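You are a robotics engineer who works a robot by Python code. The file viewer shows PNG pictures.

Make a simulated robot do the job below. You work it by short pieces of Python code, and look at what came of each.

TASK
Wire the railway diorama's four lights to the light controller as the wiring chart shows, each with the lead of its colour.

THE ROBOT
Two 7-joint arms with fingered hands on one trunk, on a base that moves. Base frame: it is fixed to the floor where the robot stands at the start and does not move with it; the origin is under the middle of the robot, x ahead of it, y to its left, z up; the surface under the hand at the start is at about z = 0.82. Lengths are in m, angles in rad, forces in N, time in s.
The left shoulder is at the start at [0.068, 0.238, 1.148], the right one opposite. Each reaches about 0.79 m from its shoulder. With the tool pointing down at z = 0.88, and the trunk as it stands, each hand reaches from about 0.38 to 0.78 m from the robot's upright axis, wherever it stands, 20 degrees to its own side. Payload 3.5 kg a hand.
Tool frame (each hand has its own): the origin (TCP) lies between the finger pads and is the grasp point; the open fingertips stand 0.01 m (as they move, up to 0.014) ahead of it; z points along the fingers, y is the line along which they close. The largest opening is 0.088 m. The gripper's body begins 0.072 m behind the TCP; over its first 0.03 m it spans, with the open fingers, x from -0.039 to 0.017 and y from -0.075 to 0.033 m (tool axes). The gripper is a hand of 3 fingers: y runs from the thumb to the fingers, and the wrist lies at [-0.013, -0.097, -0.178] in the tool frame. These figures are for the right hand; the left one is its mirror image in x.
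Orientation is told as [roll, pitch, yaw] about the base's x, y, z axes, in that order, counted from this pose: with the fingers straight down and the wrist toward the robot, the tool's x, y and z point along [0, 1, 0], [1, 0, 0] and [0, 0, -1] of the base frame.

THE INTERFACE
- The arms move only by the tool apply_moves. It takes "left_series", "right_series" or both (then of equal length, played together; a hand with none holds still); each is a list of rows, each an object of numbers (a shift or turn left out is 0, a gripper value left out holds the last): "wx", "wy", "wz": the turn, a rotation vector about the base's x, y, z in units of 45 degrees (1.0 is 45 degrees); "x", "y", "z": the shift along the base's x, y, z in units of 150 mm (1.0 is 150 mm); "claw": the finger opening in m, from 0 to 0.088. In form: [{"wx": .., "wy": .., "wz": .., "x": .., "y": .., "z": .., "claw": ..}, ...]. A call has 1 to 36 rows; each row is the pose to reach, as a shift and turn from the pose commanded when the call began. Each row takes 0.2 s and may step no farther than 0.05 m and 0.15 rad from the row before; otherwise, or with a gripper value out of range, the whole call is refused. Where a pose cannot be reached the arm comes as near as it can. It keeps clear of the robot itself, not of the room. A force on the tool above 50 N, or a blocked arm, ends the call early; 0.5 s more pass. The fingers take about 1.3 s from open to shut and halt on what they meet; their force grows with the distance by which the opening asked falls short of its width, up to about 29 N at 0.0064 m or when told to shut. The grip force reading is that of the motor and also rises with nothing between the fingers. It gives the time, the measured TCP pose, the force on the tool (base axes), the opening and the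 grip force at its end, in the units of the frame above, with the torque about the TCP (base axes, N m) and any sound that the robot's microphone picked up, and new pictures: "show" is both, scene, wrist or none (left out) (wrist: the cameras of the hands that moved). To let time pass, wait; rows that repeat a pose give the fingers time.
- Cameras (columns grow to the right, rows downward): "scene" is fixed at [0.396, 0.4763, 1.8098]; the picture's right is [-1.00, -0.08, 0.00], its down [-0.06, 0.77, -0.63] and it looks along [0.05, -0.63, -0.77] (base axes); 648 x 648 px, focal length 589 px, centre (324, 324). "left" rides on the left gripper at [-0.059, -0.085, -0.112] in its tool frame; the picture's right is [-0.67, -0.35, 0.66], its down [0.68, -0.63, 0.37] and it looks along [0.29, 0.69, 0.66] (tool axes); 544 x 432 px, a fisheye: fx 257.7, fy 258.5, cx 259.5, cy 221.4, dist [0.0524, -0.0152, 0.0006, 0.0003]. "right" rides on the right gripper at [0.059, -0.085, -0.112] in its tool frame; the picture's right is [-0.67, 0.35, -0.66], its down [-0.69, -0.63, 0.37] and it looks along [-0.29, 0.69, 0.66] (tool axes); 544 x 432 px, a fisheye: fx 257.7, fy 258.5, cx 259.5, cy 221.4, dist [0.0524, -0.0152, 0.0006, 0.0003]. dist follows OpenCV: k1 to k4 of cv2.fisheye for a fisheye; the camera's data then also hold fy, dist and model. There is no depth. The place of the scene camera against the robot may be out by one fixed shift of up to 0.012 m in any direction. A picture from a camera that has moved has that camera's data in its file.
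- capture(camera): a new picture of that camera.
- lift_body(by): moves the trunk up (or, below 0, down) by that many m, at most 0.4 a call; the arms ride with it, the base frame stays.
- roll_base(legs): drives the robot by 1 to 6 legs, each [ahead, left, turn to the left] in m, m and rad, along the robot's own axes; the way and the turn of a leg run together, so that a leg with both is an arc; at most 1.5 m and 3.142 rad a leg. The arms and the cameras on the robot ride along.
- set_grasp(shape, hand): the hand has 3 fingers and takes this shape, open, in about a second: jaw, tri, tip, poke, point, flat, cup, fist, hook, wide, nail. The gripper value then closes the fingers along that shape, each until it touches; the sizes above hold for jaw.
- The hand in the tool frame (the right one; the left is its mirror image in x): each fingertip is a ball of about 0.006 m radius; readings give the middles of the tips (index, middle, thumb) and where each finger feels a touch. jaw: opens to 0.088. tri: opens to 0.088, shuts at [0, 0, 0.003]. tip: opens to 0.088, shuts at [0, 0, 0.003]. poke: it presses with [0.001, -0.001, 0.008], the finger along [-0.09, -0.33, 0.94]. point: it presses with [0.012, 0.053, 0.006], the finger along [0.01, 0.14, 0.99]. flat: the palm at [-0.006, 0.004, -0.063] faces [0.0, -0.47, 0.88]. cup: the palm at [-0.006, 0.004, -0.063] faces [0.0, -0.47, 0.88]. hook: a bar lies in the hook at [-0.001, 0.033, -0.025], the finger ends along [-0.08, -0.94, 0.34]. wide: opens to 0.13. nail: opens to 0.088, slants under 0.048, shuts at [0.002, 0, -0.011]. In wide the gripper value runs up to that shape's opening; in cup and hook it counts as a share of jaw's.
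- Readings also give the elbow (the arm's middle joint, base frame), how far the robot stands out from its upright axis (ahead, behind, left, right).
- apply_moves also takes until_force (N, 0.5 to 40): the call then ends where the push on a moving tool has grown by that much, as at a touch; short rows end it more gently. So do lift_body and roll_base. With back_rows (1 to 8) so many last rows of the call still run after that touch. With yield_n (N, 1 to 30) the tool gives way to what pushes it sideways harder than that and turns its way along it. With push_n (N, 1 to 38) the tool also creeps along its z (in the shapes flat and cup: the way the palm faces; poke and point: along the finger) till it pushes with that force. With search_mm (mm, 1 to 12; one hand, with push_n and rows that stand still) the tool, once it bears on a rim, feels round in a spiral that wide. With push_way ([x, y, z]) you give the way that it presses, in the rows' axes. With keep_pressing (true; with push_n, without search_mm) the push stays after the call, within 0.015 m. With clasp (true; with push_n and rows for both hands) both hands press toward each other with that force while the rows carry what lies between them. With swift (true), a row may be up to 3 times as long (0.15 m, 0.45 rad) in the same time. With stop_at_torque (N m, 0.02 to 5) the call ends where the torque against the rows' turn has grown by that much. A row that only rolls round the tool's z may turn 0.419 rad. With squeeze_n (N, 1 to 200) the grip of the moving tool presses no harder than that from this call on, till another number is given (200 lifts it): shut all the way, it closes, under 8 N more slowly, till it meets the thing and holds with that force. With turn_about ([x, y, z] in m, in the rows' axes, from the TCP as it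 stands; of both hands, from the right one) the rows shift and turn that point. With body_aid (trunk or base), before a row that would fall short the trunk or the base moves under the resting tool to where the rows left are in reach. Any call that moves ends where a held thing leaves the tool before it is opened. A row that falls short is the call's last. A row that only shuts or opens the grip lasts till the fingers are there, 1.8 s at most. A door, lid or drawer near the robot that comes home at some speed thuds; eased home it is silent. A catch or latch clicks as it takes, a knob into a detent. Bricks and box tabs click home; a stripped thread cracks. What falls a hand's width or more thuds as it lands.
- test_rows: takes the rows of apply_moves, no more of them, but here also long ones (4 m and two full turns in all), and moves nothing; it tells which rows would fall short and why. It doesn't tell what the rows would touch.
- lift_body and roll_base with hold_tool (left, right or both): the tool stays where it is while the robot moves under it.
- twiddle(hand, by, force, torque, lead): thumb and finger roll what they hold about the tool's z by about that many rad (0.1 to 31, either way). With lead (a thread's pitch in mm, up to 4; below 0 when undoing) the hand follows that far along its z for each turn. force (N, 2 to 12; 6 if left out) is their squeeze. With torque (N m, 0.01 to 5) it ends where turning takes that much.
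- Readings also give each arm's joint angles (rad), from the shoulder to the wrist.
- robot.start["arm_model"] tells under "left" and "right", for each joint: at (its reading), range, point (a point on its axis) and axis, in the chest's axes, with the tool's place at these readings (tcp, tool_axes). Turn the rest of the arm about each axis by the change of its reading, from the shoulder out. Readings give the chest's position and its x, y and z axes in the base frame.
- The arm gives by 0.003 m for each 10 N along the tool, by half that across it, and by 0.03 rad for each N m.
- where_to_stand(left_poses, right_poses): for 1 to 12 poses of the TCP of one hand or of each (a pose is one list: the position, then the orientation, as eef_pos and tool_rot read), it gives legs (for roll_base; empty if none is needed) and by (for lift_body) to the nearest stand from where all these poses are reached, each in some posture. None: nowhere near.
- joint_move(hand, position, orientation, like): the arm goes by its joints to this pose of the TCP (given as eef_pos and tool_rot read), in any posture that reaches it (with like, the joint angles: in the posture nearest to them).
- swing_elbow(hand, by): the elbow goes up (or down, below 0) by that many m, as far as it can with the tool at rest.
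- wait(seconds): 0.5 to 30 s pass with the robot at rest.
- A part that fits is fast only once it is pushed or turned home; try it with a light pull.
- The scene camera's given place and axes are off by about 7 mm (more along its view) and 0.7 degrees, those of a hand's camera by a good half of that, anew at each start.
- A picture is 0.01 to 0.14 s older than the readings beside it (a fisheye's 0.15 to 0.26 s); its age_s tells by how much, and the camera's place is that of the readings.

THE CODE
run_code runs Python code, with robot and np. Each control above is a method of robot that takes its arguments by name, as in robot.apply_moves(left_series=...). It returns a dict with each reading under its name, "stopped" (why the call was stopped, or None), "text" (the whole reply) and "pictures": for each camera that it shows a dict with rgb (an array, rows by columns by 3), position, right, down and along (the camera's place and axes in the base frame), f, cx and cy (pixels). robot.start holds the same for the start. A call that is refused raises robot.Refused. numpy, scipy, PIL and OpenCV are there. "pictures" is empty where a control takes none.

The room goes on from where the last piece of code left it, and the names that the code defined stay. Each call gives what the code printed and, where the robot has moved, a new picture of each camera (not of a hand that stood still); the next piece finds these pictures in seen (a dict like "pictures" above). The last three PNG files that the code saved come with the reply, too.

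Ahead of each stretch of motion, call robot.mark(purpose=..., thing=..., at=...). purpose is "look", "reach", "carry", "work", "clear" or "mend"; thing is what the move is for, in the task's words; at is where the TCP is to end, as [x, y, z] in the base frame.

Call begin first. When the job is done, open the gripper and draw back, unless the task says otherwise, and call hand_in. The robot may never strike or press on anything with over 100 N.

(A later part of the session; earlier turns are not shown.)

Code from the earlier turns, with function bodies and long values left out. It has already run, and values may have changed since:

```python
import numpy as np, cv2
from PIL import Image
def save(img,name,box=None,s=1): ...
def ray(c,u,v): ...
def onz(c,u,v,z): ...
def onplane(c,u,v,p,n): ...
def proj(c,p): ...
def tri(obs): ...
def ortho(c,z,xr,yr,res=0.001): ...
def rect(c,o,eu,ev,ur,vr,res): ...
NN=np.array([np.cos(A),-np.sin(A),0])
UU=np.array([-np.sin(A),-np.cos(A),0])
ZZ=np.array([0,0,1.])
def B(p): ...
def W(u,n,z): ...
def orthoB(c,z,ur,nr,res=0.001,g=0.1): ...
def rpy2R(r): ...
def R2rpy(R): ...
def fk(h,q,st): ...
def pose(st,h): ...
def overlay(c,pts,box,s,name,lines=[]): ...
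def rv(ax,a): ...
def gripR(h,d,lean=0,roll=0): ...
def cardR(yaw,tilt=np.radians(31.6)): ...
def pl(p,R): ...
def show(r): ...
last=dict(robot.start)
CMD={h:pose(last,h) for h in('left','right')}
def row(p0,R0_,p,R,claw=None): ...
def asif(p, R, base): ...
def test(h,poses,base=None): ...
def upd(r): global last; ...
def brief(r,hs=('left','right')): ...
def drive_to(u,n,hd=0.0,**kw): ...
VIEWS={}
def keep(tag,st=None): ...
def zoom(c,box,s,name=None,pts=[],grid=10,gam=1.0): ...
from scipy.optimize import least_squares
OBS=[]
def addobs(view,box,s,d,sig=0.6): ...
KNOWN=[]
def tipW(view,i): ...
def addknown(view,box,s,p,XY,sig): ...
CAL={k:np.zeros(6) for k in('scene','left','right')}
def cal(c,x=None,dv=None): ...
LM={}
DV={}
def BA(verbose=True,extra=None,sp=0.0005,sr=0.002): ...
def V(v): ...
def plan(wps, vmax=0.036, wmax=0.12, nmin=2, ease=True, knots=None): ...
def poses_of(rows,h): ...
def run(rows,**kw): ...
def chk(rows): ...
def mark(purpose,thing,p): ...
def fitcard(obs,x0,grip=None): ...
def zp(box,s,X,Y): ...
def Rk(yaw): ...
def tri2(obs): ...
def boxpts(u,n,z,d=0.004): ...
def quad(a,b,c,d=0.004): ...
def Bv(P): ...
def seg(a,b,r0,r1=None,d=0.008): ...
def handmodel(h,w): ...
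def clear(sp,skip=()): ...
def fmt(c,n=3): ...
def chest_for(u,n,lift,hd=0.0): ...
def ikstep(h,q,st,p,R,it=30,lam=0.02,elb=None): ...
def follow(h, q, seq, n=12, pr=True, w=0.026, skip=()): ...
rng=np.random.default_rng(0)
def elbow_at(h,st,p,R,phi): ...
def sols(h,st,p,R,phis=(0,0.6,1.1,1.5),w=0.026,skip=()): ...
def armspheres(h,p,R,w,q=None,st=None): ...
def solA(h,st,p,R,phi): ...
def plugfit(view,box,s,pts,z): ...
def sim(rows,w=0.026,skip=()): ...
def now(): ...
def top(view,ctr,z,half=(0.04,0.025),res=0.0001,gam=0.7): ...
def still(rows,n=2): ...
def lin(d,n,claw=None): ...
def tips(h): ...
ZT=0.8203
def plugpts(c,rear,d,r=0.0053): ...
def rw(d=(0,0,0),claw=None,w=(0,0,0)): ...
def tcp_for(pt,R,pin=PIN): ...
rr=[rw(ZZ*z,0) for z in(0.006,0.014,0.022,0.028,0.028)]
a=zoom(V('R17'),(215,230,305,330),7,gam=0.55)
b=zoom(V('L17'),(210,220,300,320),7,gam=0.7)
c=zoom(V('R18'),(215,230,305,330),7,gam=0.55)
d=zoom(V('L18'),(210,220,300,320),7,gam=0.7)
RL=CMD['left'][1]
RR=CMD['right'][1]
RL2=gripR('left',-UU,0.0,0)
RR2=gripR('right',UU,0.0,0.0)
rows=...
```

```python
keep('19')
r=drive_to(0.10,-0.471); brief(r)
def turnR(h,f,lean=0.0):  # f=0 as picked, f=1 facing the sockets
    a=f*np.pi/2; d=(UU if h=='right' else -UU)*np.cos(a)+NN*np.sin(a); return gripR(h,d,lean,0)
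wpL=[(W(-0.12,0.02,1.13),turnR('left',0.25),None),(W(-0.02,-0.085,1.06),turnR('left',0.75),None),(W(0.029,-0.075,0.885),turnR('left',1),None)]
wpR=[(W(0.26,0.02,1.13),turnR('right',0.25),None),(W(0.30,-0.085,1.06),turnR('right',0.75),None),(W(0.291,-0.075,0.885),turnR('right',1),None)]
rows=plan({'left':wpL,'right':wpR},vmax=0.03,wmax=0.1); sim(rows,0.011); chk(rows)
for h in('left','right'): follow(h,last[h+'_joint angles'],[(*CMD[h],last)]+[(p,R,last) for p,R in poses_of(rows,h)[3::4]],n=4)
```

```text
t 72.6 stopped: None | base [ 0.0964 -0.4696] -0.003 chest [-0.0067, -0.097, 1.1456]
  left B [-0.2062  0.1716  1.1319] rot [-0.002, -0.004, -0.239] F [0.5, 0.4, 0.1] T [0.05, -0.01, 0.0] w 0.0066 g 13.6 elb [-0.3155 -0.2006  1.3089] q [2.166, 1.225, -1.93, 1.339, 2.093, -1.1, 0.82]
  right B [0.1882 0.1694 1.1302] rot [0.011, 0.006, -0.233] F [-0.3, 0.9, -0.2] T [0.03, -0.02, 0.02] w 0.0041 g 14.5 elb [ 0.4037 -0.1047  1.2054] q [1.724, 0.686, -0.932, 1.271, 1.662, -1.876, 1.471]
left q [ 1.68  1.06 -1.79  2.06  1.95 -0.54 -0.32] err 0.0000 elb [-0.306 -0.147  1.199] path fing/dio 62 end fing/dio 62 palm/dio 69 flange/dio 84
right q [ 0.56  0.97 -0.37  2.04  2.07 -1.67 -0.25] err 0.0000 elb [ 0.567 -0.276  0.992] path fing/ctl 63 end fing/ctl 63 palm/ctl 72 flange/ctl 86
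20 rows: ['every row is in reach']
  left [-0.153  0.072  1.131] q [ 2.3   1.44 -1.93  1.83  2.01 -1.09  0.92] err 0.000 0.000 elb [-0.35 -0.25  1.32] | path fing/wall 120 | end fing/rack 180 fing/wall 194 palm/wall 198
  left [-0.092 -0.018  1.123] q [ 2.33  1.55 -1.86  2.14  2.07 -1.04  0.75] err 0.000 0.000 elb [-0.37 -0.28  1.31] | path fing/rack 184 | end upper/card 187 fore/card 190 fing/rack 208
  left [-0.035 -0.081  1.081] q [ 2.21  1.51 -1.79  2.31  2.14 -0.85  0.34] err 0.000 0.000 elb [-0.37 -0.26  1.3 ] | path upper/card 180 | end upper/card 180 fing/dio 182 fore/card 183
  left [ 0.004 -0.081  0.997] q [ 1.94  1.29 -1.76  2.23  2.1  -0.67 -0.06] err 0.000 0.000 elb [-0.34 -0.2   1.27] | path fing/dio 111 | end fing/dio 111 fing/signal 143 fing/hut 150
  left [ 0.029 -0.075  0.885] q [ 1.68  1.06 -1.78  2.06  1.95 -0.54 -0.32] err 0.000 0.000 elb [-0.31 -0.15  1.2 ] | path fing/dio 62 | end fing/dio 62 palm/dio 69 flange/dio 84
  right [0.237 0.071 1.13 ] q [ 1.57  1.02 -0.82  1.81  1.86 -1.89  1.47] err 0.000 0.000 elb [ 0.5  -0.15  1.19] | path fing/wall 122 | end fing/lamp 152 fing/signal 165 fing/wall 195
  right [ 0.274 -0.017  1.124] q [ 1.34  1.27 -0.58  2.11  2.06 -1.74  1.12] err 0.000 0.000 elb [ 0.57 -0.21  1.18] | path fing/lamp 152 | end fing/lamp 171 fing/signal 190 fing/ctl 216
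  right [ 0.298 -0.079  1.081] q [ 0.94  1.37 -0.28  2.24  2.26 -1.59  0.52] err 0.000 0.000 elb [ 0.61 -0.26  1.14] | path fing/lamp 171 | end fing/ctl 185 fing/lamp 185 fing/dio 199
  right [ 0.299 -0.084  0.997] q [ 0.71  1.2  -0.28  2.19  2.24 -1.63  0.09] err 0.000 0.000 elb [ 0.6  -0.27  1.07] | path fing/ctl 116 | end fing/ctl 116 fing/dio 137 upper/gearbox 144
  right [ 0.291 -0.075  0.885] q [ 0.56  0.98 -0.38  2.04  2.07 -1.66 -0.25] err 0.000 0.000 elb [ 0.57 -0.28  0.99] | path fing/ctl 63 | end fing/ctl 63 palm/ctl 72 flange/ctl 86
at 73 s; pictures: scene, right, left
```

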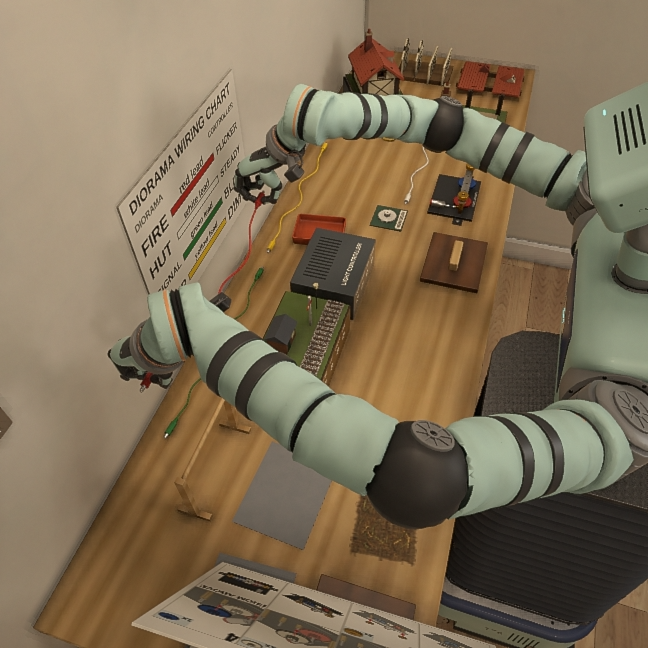

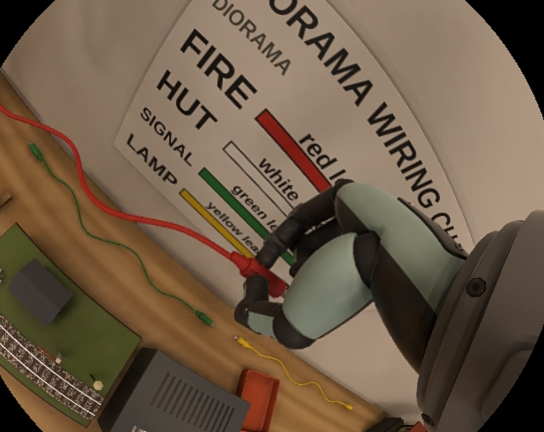

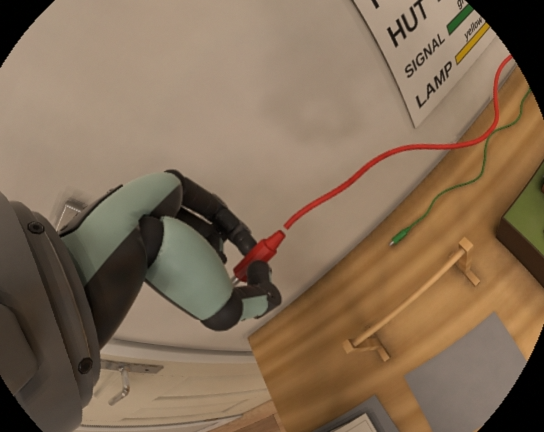

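```python
mark('carry','red lead',W(0.029,-0.03,0.853))
r=run(rows); tips('left'); tips('right'); now()
```

```text
t 77.2 stopped: None | base [ 0.0961 -0.4697] -0.003 chest [-0.0098, -0.0954, 1.1466]
  left B [ 0.0275 -0.0753  0.8836] rot [0.001, -0.003, -1.801] F [-0.4, 0.2, -0.8] T [-0.01, 0.06, 0.02] w 0.0061 g 14.2 elb [-0.3107 -0.1507  1.1989] q [1.663, 1.063, -1.777, 2.07, 1.93, -0.543, -0.309]
  right B [ 0.2918 -0.0738  0.8861] rot [-0.002, -0.004, 1.338] F [0.4, 0.5, -0.8] T [-0.02, -0.02, -0.03] w 0.0039 g 13.7 elb [ 0.5698 -0.2801  1.0003] q [0.555, 0.983, -0.379, 2.042, 2.068, -1.653, -0.262]
  >> left joints allow a turn about the tool's z of: [4.189, 0.0]
  >> right joints allow a turn about the tool's z of: [1.92, -4.014]
   left tips [[-0.0028, 0.0066, -0.0108], [0.0082, -0.0018, -0.0493], [-0.0009, -0.0109, -0.0115]] touch [[-0.0017, 0.0042, -0.0091], None, [-0.0021, -0.006, -0.011]]
   right tips [[0.0035, 0.006, -0.0099], [-0.0066, -0.0021, -0.0487], [0.0028, -0.011, -0.0111]] touch [[0.0038, 0.0038, -0.0104], None, [0.001, -0.0067, -0.008]]
left fing/dio 62 palm/dio 69 flange/dio 83
right fing/ctl 62 palm/ctl 71 flange/ctl 86
at 77 s; pictures: scene, right, left
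```

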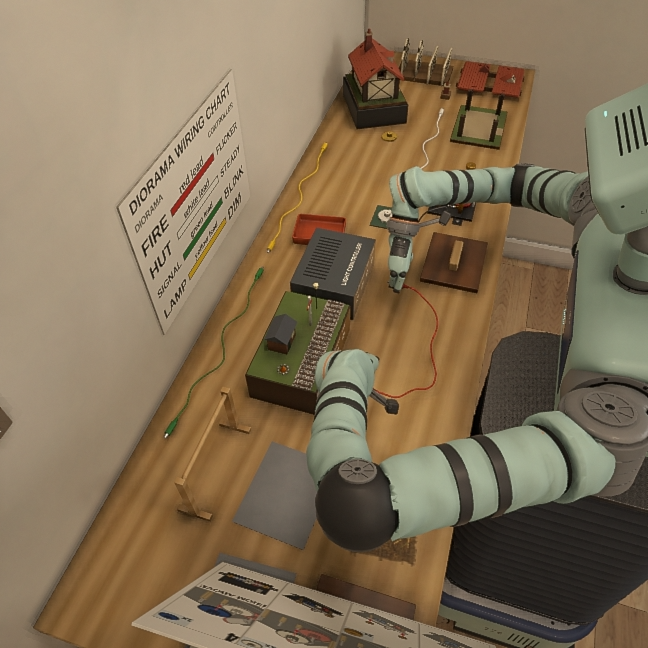

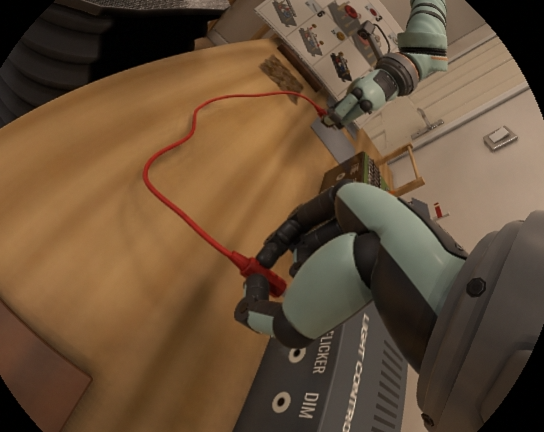

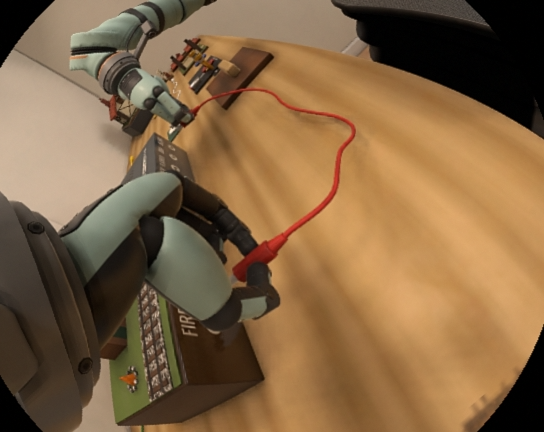

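```python
keep('20')
zoom(V('R20'),(220,230,420,432),6,'a.png',gam=0.6)
zoom(V('L20'),(100,210,310,432),5.5,'b.png',gam=0.7)
a=zoom(V('R20'),(295,85,395,205),7,gam=0.6); b=zoom(V('L20'),(125,85,225,205),7,gam=0.7); Image.fromarray(np.hstack([a,b])).save('c.png')
```

```text
at 77 s; pictures: a.png, b.png, c.png
```

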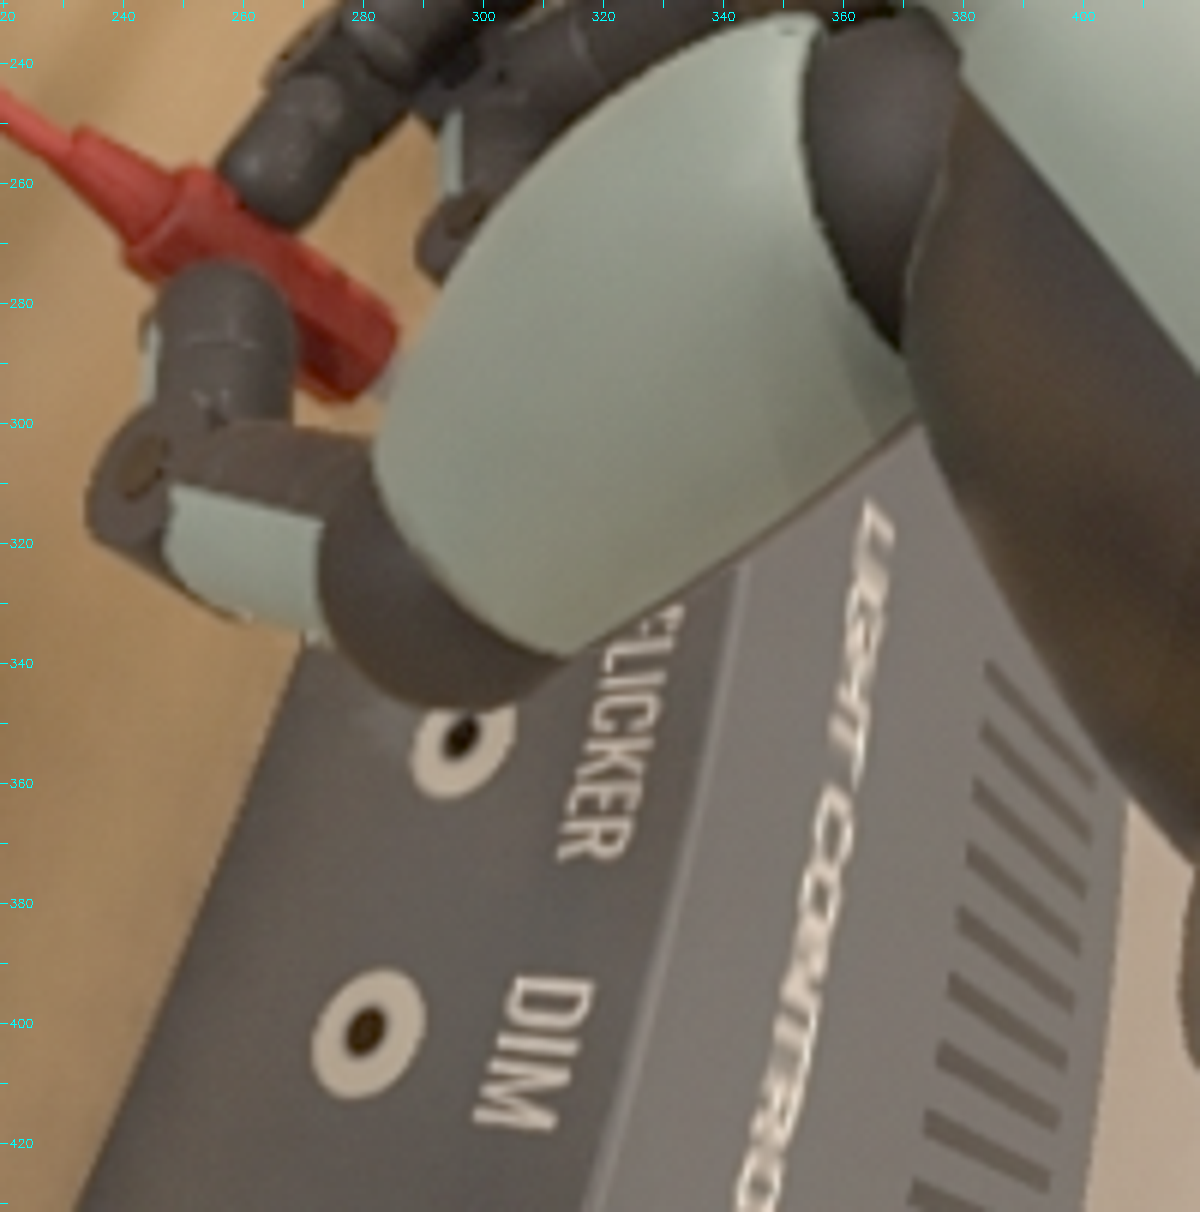

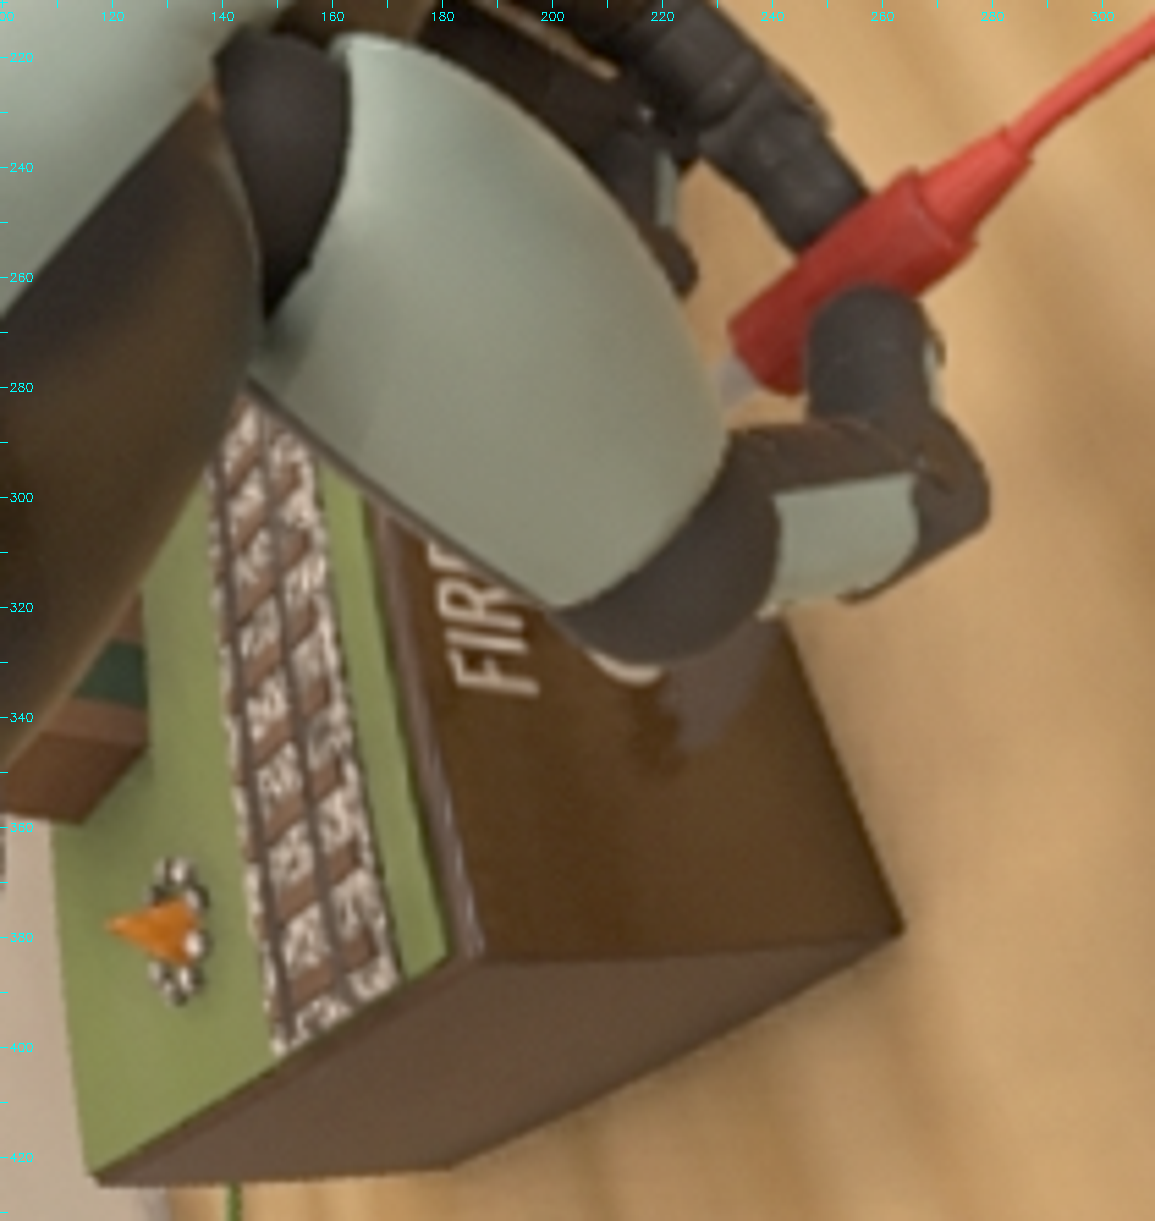

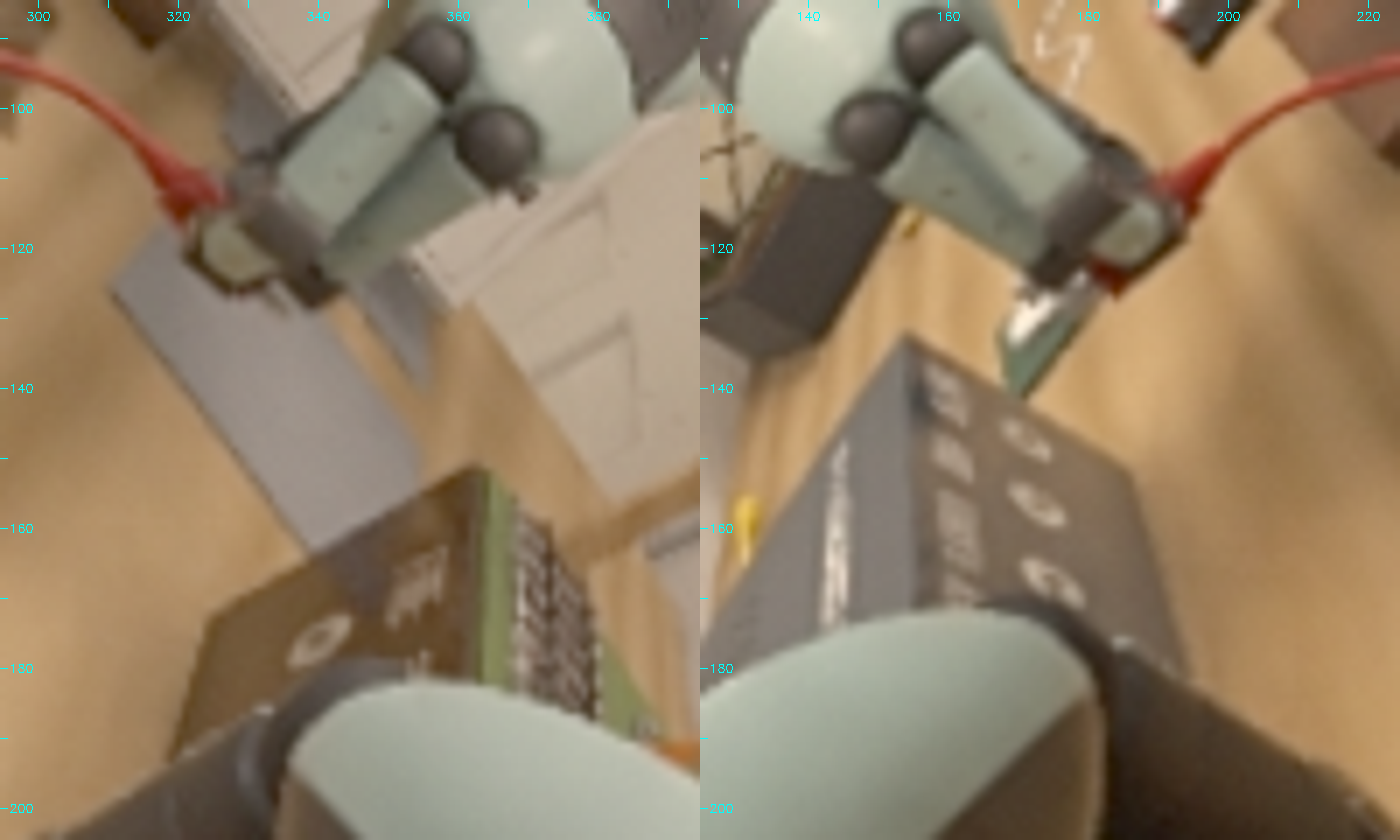

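```python
from scipy.ndimage import map_coordinates, gaussian_filter
from scipy.spatial import ConvexHull
DIM=dict(Rb=0.0058,Lb=0.026,r1=0.004,r2=0.0027,Lr=0.0115,rt=0.00275,Lt=0.009)
def feat(c,col):
    a=c['rgb'].astype(float); s=a.sum(2)+15; R_,G_,B_=a[...,0],a[...,1],a[...,2]
    f={'red':(R_-1.6*G_)/s*3,'green':(G_-R_)/s*4,'yellow':(G_-B_)/s*4,'white':B_/100}[col]
    return gaussian_filter(f,0.4)
def frame(d,roll):
    d=d/np.linalg.norm(d); e2=ZZ-(ZZ@d)*d; e2/=np.linalg.norm(e2); e1=np.cross(e2,d)
    return np.cos(roll)*e1+np.sin(roll)*e2,-np.sin(roll)*e1+np.cos(roll)*e2
def parts(p,d,roll,D=None):
    D=D or DIM; d=d/np.linalg.norm(d); e1,e2=frame(d,roll)
    def ring(s,r,n):
        a=np.arange(n)*2*np.pi/n; return p+s*d+r*(np.cos(a)[:,None]*e1+np.sin(a)[:,None]*e2)
    return [np.vstack([ring(0,D['Rb'],6),ring(D['Lb'],D['Rb'],6)]),np.vstack([ring(-D['Lr'],D['r2'],16),ring(0,D['r1'],16)]),np.vstack([ring(D['Lb'],D['rt'],16),ring(D['Lb']+D['Lt'],D['rt'],16)])]
def hulls(c,ps):
    o=[]
    for P_ in ps:
        uv=proj(c,P_); h=ConvexHull(uv); o.append((uv[h.vertices],h.equations))
    return o
def sdist(hs,q): return np.min([(q@e[:,:2].T+e[:,2]).max(1) for _,e in hs],0)
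def edges(c,f,hs,occl,rng_=2.5,step=1.0,thr=0.08):
    Q=[];N=[]
    for i,(v,e) in enumerate(hs):
        for a,b in zip(v,np.roll(v,-1,0)):
            L=np.linalg.norm(b-a); t=(b-a)/L; n=np.array([t[1],-t[0]]); k=int(L/step+rng.random())
            for s in (np.arange(k)+0.5)/max(k,1): Q.append(a+(b-a)*s); N.append(n)
    Q=np.array(Q);N=np.array(N); ok=sdist(hs,Q)>-0.15
    for poly in occl: ok&=np.array([cv2.pointPolygonTest(np.float32(poly),(float(x),float(y)),True)<-1.0 for x,y in Q])
    Q=Q[ok];N=N[ok]; ts=np.arange(-rng_,rng_+0.01,0.1)
    S_=Q[:,None]+ts[None,:,None]*N[:,None]; val=map_coordinates(f,[S_[...,1],S_[...,0]],order=3,mode='nearest')
    g=-np.gradient(val,0.1,axis=1); j=g.argmax(1); good=(g.max(1)>thr)&(j>0)&(j<len(ts)-1)
    return (Q+ts[j][:,None]*N)[good]
def fitplug(views,col,p,d,roll=0.0,occl={},prior=None,fitdim=False,its=6):
    cs={v:V(v) for v in views}; fs={v:feat(cs[v],col) for v in views}; p=np.array(p,float); d=np.array(d,float)/np.linalg.norm(d)
    keys=['Rb','Lb','r1','r2','Lr'] if fitdim else []; D=dict(DIM)
    for it in range(its):
        E={v:edges(cs[v],fs[v],hulls(cs[v],parts(p,d,roll,D)[:2]),occl.get(v,[]),4.0 if it<2 else 2.0) for v in views}
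        e1,e2=frame(d,0)
        def un(x):
            dd=d+x[3]*e1+x[4]*e2; DD=dict(D); DD.update({k:D[k]+x[6+i]*0.001 for i,k in enumerate(keys)})
            return p+x[:3]*0.001,dd/np.linalg.norm(dd),roll+x[5],DD
        def fn(x):
            a=un(x); r_=[sdist(hulls(cs[v],parts(*a)[:2]),E[v])/0.5 for v in views if len(E[v])]
            return np.concatenate(r_+[prior(a[0],a[1],a[2]),x[5:6]/0.5])
        s=least_squares(fn,np.zeros(6+len(keys)),loss='soft_l1',x_scale=np.r_[1,1,1,.03,.03,.2,np.ones(len(keys))],diff_step=None)
        p,d,roll,D=un(s.x)
    return p,d,roll,D,E,np.sqrt(np.mean(s.fun**2))
def drawplug(v,fit,box,s,gam=0.65,pts=[]):
    c=V(v); im=zoom(c,box,s,gam=gam,pts=pts); p,d,roll,D,E,_=fit
    for uv,_ in hulls(c,parts(p,d,roll,D)): cv2.polylines(im,[np.int32(np.round((uv+0.5-np.array(box[:2]))*s))],True,(0,255,255),1)
    for q in E.get(v,[]): cv2.circle(im,tuple(np.int32(np.round((q+0.5-np.array(box[:2]))*s)).tolist()),1,(255,255,255),-1)
    return im
ims=[]
for v,p,d,box in(('R14',W(0.042,0.2143,ZT+0.005),UU,(185,245,255,315)),('L14',W(-0.359,0.213,ZT+0.005),-UU,(265,240,335,310)),('R11',W(0.040,0.2143,ZT+0.005),UU,(175,245,245,315)),('L11',W(-0.359,0.213,ZT+0.005),-UU,(285,245,355,315))):
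    ft=fitplug([v],'red',p,d,0,prior=lambda p,d,r:np.array([(p[2]-ZT-0.005)/0.0001,d[2]/0.002,r/0.01]),fitdim=True)
    print(v,B(ft[0]),ft[1],{k:round(x*1000,2) for k,x in ft[3].items()},ft[5]); ims.append(drawplug(v,ft,box,9))
Image.fromarray(np.vstack([np.hstack(ims[:2]),np.hstack(ims[2:])])).save('a.png')
```

```text
R14 [0.0416 0.2141 0.8253] [-0.2013 -0.9795 -0.    ] {'Rb': np.float64(6.02), 'Lb': np.float64(25.76), 'r1': np.float64(4.21), 'r2': np.float64(2.65), 'Lr': np.float64(10.02), 'rt': 2.75, 'Lt': 9.0} 0.5372441090722176
L14 [-0.3592  0.2132  0.8253] [ 0.2613  0.9653 -0.    ] {'Rb': np.float64(6.12), 'Lb': np.float64(24.77), 'r1': np.float64(4.3), 'r2': np.float64(2.48), 'Lr': np.float64(10.34), 'rt': 2.75, 'Lt': 9.0} 0.4710907192139116
R11 [0.0399 0.2145 0.8253] [-0.2309 -0.973   0.    ] {'Rb': np.float64(5.9), 'Lb': np.float64(25.47), 'r1': np.float64(4.12), 'r2': np.float64(2.51), 'Lr': np.float64(9.96), 'rt': 2.75, 'Lt': 9.0} 0.369059129539979
L11 [-0.3598  0.2131  0.8253] [0.2271 0.9739 0.    ] {'Rb': np.float64(6.17), 'Lb': np.float64(25.04), 'r1': np.float64(4.31), 'r2': np.float64(2.37), 'Lr': np.float64(10.85), 'rt': 2.75, 'Lt': 9.0} 0.48404127401521085
at 77 s; pictures: a.png
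```

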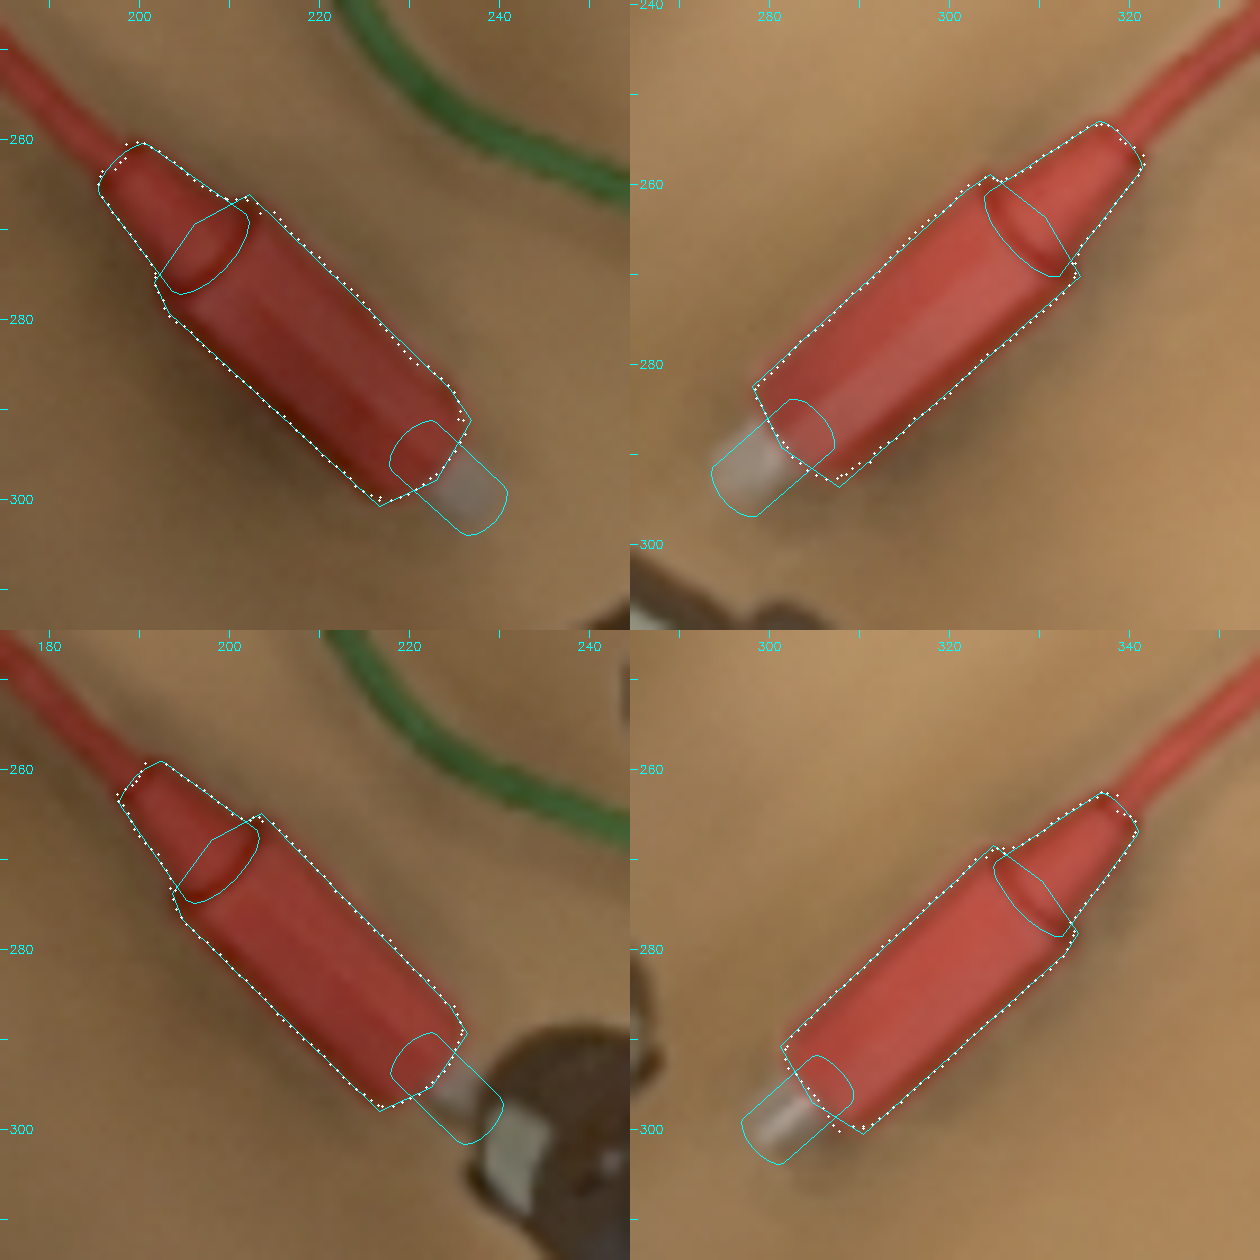

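```python
DIM.update(Rb=0.006,Lb=0.0252,r1=0.00425,r2=0.0025,Lr=0.0103)
addobs('R20',(220,230),6,dict(c2=(461,738),c3=(365,1032)),0.3)
addobs('R20',(295,85),7,dict(d1=(321,641),dBFL=(210,620),m1BR=(318,580)) if False else dict(d1=(321,641),dBFL=(210,620)),0.5)
addobs('L20',(125,85),7,dict(c4=(327,438),c3=(338,501),c2=(354,581),cBFR=(431,471)),0.5)
addobs('L20',(100,210),5.5,dict(dBFL=(905,932)),0.5)
addobs('L5',(90,0),2.8,dict(d1=(510,533),d2=(555,485),d3=(601,434),d4=(647,381),c1=(761,256),c2=(803,209),c3=(842,168),c4=(879,130),dTBR=(518,176),cTBL=(547,146),cTFR=(907,65),lamp=(535,208),sig=(468,269),fire=(378,469),dTBL=(296,446),chBL=(152,287),greenR=(554,64),dBFL=(483,594)))
addobs('L3',(280,30),7,dict(c1=(414,787),c2=(540,636),c3=(662,490),c4=(775,351)))
addobs('L3',(90,0),2.8,dict(cTBL=(438,271),cTFR=(877,146),cTBR=(648,30),dTBR=(407,313),lamp=(397,400),greenR=(465,144),yelL=(505,86),wBL=(912,52)))
ims=[]
for v,box in(('R20',(0,270,110,432)),('L20',(195,40,300,120))): pass
zoom(V('R20'),(300,60,520,260),5,'a.png',[LM[k] for k in('rackR','rackL','m1BL','m1BR','m1FL','m1FR','sig','dTFL','dBFL')],gam=0.7)
zoom(V('L20'),(80,30,300,200),5,'b.png',[LM[k] for k in('wBL','wBR','wFL','wFR','whL','cTFR','cTBR','yelL')],gam=0.8)
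zoom(V('L5'),(230,20,430,230),5.5,'c.png',gam=0.7)
```

```text
at 77 s; pictures: a.png, b.png, c.png
```

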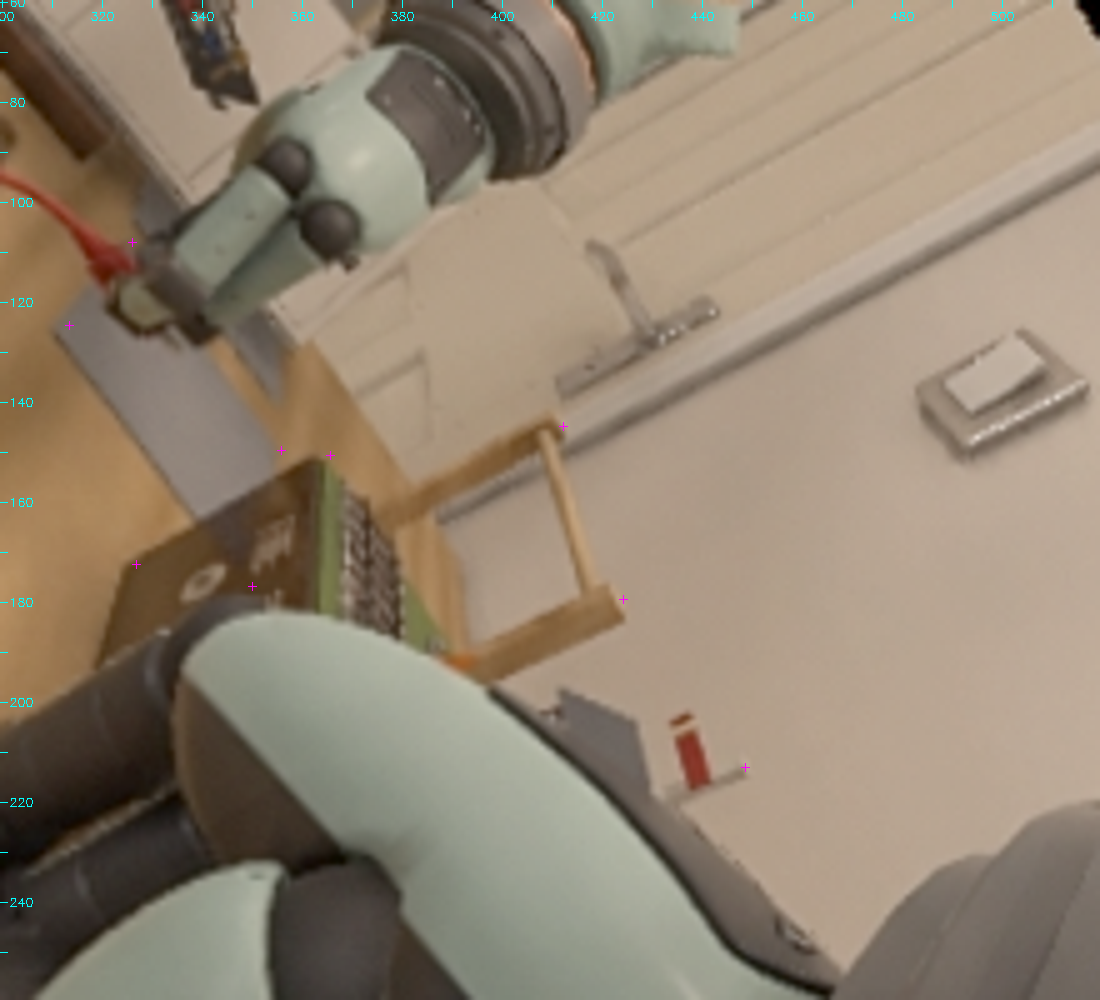

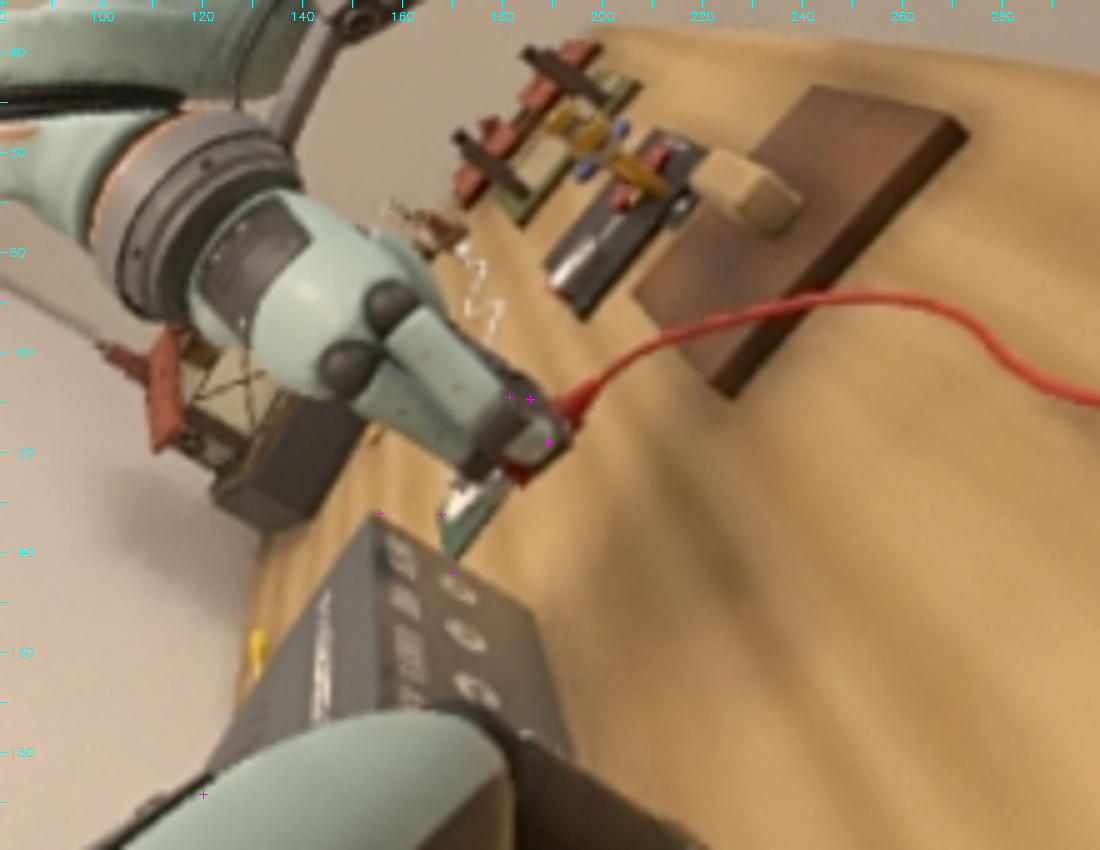

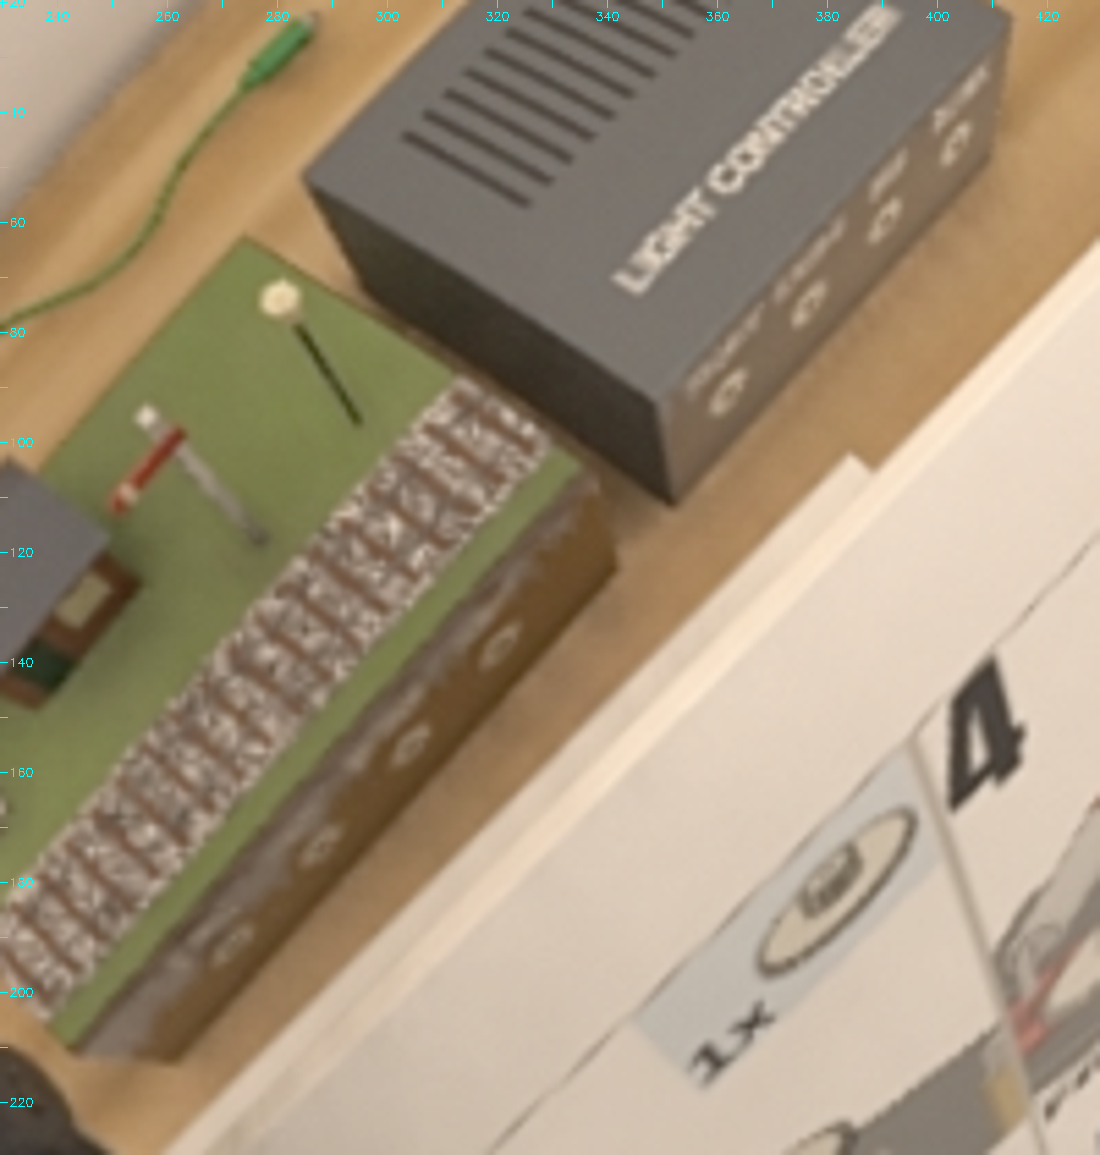

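```python
OBS[:]=[o for o in OBS if not(o[0]=='L5' and o[1] in('d1','d2','d3','d4','c1','c2','c3','c4'))]
addobs('L5',(230,20),5.5,dict(d1=(231,943),d2=(319,847),d3=(410,746),d4=(499,645),c1=(728,393),c2=(809,305),c3=(884,220),c4=(955,143),cBFL=(676,506),dBFR=(617,568),cBFR=(989,163)),0.4)
addobs('R20',(300,60),5,dict(rackR=(619,603),rackL=(558,427),sig=(745,771),dTFL=(327,461),m1FR=(52,334)))
addobs('L20',(80,30),5,dict(cTFR=(374,516),wBL=(453,563),chim=(99,344),hBL=(279,535)))
addobs('S0',(320,20),5,dict(chim=(245,45),hBL=(184,543))); addobs('R2',(270,320),7,dict(chim=(853,317),hBL=(203,235)))
addknown('R15',(200,190),5,tipW('R15',0),(358,293),1.5); addknown('R15',(200,190),5,tipW('R15',2),(254,556),1.5)
addknown('L15',(190,180),5,tipW('L15',0),(272,283),1.5); addknown('L15',(190,180),5,tipW('L15',2),(373,543),1.5)
for i in range(4):
    LM['d%d'%(i+1)]=W(0.029+0.0397*i,0.005,0.863); LM['c%d'%(i+1)]=W(0.252+0.0395*i,0.005,0.863)
LM['cBFL']=W(0.23,0.005,ZT); LM['cBFR']=W(0.409,0.005,ZT); LM['dBFR']=W(0.2,0.005,ZT)
def extra(L):
    r=[]
    for b in 'dc':
        s=[L[b+str(i)] for i in(1,2,3,4)]; st=(s[3]-s[0])/3
        r+=list((s[1]-s[0]-st)/1e-4)+list((s[2]-s[0]-2*st)/1e-4)+[st[2]/5e-5]
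        e=st/np.linalg.norm(st); n=np.cross(ZZ,e); mid=(s[0]+s[3])/2
        for k in('BFL','BFR'): r+=[(L[b+k]-s[0])@n/5e-4,(L[b+k][2]-ZT)/7e-4]
        r+=[((L[b+'BFL']+L[b+'BFR'])/2-mid)@e/5e-4]
        if b=='d': sd=st
    r+=list((sd-st)/3e-4)+[(L['d1'][2]-L['c1'][2])/2e-4]
    for k in('m1BL','m1BR','m1FL','m1FR','m2BR','m2FR','wBL','wBR','wFL','wFR'): r.append((L[k][2]-ZT-0.001)/0.0015)
    for k in('redL','redR','greenL','greenR','yelL','whL'): r.append((L[k][2]-ZT-0.0055)/0.001)
    return np.array(r)
def BA(verbose=True,extra=extra,sp=0.001,sr=0.0025):
    names=sorted({o[1] for o in OBS if sum(1 for q in OBS if q[1]==o[1])>=2 or o[1] in LM})
    views=sorted({o[0] for o in OBS if o[0][0]!='S'})
    ob=[o for o in OBS if o[1] in names]
    x0=[CAL['scene'],CAL['left'],CAL['right']]+[DV.get(v,np.zeros(6)) for v in views]
    for n in names: x0.append(LM[n] if n in LM else tri([(cal(VIEWS[o[0]]),o[2],o[3]) for o in ob if o[1]==n])[0])
    x0=np.concatenate(x0); nv=18+6*len(views)
    byv={}
    for o in ob: byv.setdefault(o[0],[]).append(o)
    byv={v:(np.array([names.index(o[1]) for o in l]),np.array([o[2:4] for o in l]),np.array([o[4] for o in l])) for v,l in byv.items()}
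    def un(x): return dict(scene=x[:6],left=x[6:12],right=x[12:18]),{v:x[18+6*i:24+6*i] for i,v in enumerate(views)},x[nv:].reshape(-1,3)
    def f(x):
        C,D,Lm=un(x); res=[]
        for v,(idx,uv,sg) in byv.items():
            c=cal(VIEWS[v],C[VIEWS[v]['cam']],D.get(v))
            res.append(((np.atleast_2d(proj(c,Lm[idx]))-uv)/sg[:,None]).ravel())
        for v,p,u,w,sg in KNOWN: res.append((proj(cal(VIEWS[v],C[VIEWS[v]['cam']]),p)-[u,w])/sg)
        res.append(C['scene']/np.array([.008,.008,.012,.01,.01,.01]))
        for k in('left','right'): res.append(C[k]/np.array([.003,.003,.004,.006,.006,.006]))
        for v in views: res.append(D[v]/np.array([sp]*3+[sr]*3))
        res.append(extra(dict(zip(names,Lm))))
        return np.concatenate(res)
    s=least_squares(f,x0,loss='soft_l1',x_scale=1e-3,max_nfev=40)
    C,D,Lm=un(s.x); CAL.update(C); DV.update(D); LM.update(dict(zip(names,Lm)))
    if verbose:
        print('cost',s.cost,len(s.fun)); print(CAL)
        for o in ob:
            e=proj(V(o[0]),LM[o[1]])-o[2:4]
            if np.linalg.norm(e)>1.3: print('res',o[:2],e)
        print('known',[(v,np.round(proj(cal(VIEWS[v]),p)-[u,w],1).tolist()) for v,p,u,w,sg in KNOWN])
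BA()
for k in('d1','d2','d3','d4','c1','c2','c3','c4','dBFL','dBFR','cBFL','cBFR','cTFL','dTFL','greenL','greenR','yelL','whL'): print(k,B(LM[k]))
for v in DV: print(v,np.round(DV[v]*1000,1))
```

```text
cost 99.28092013504354 580
{'scene': array([ 0.0051,  0.0123,  0.0156,  0.0012, -0.0114,  0.0114]), 'left': array([ 0.0026,  0.0012, -0.0022, -0.0056,  0.0012,  0.0046]), 'right': array([ 0.0013, -0.0053,  0.0018, -0.0002, -0.0015, -0.0002])}
res ('R1', 'chBL') [0.3793 1.52  ]
res ('S0', 'dTFL') [-1.1727 -0.5791]
res ('R0', 'yelL') [-0.3629 -1.7638]
res ('R2', 'cTFR') [ 0.6509 -1.4775]
res ('L20', 'wBL') [-0.8735  1.3647]
res ('L20', 'hBL') [ 6.0973 -3.1813]
known [('R1', [0.4, 0.2]), ('R1', [-0.0, -1.6]), ('L1', [-1.9, 1.2]), ('L1', [-2.7, -0.7]), ('S0', [0.5, 0.5]), ('S0', [-0.3, 0.3]), ('S0', [-0.4, -0.9]), ('S1', [1.0, -0.2]), ('S1', [0.9, 0.1]), ('R15', [1.7, 1.4]), ('R15', [0.8, 0.0]), ('L15', [-0.2, 0.3]), ('L15', [1.7, -0.7])]
d1 [0.0338 0.0049 0.8595]
d2 [0.0739 0.005  0.8595]
d3 [0.114  0.0051 0.8595]
d4 [0.154  0.0053 0.8595]
c1 [0.2591 0.005  0.8595]
c2 [0.2991 0.0052 0.8595]
c3 [0.3392 0.0053 0.8595]
c4 [0.3793 0.0054 0.8595]
dBFL [-0.0132  0.005   0.8207]
dBFR [0.2021 0.0057 0.8205]
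cBFL [0.2316 0.0053 0.8205]
cBFR [0.4068 0.0057 0.8204]
cTFL [0.2319 0.0058 0.8954]
dTFL [-0.013   0.0065  0.8998]
greenL [-0.1466  0.2556  0.8261]
greenR [0.3184 0.2469 0.826 ]
yelL [0.3689 0.2535 0.8258]
whL [ 0.6355 -0.0176  0.8258]
L0 [-0.7 -0.3 -0.6  0.2  0.8 -0.3]
L1 [ 2.   1.3 -0.2  1.1 -0.4 -0.1]
R0 [-0.7  0.8 -0.3  3.5  0.2 -1.1]
R1 [ 1.1  2.  -0.2 -0.8  1.5 -0.2]
L2 [-0.7 -2.7 -0.8  0.3  0.2 -0.1]
R2 [-1.3 -0.  -0.7  0.9  0.5  0.9]
L10 [ 0.7 -0.1  0.8 -0.7  0.   0.6]
R10 [ 2.  -0.2 -0.2 -0.8  0.2  0.9]
L20 [ 0.2  0.1 -0.7  0.3  0.5  0.5]
L3 [-0.6  0.4 -0.1  1.9  0.2 -1.6]
L5 [-2.2 -4.   2.2 -3.   0.1 -0.1]
R20 [ 0.  -0.6 -0.2  1.  -1.2 -0.6]
at 77 s; pictures: none, as the robot has not moved
```

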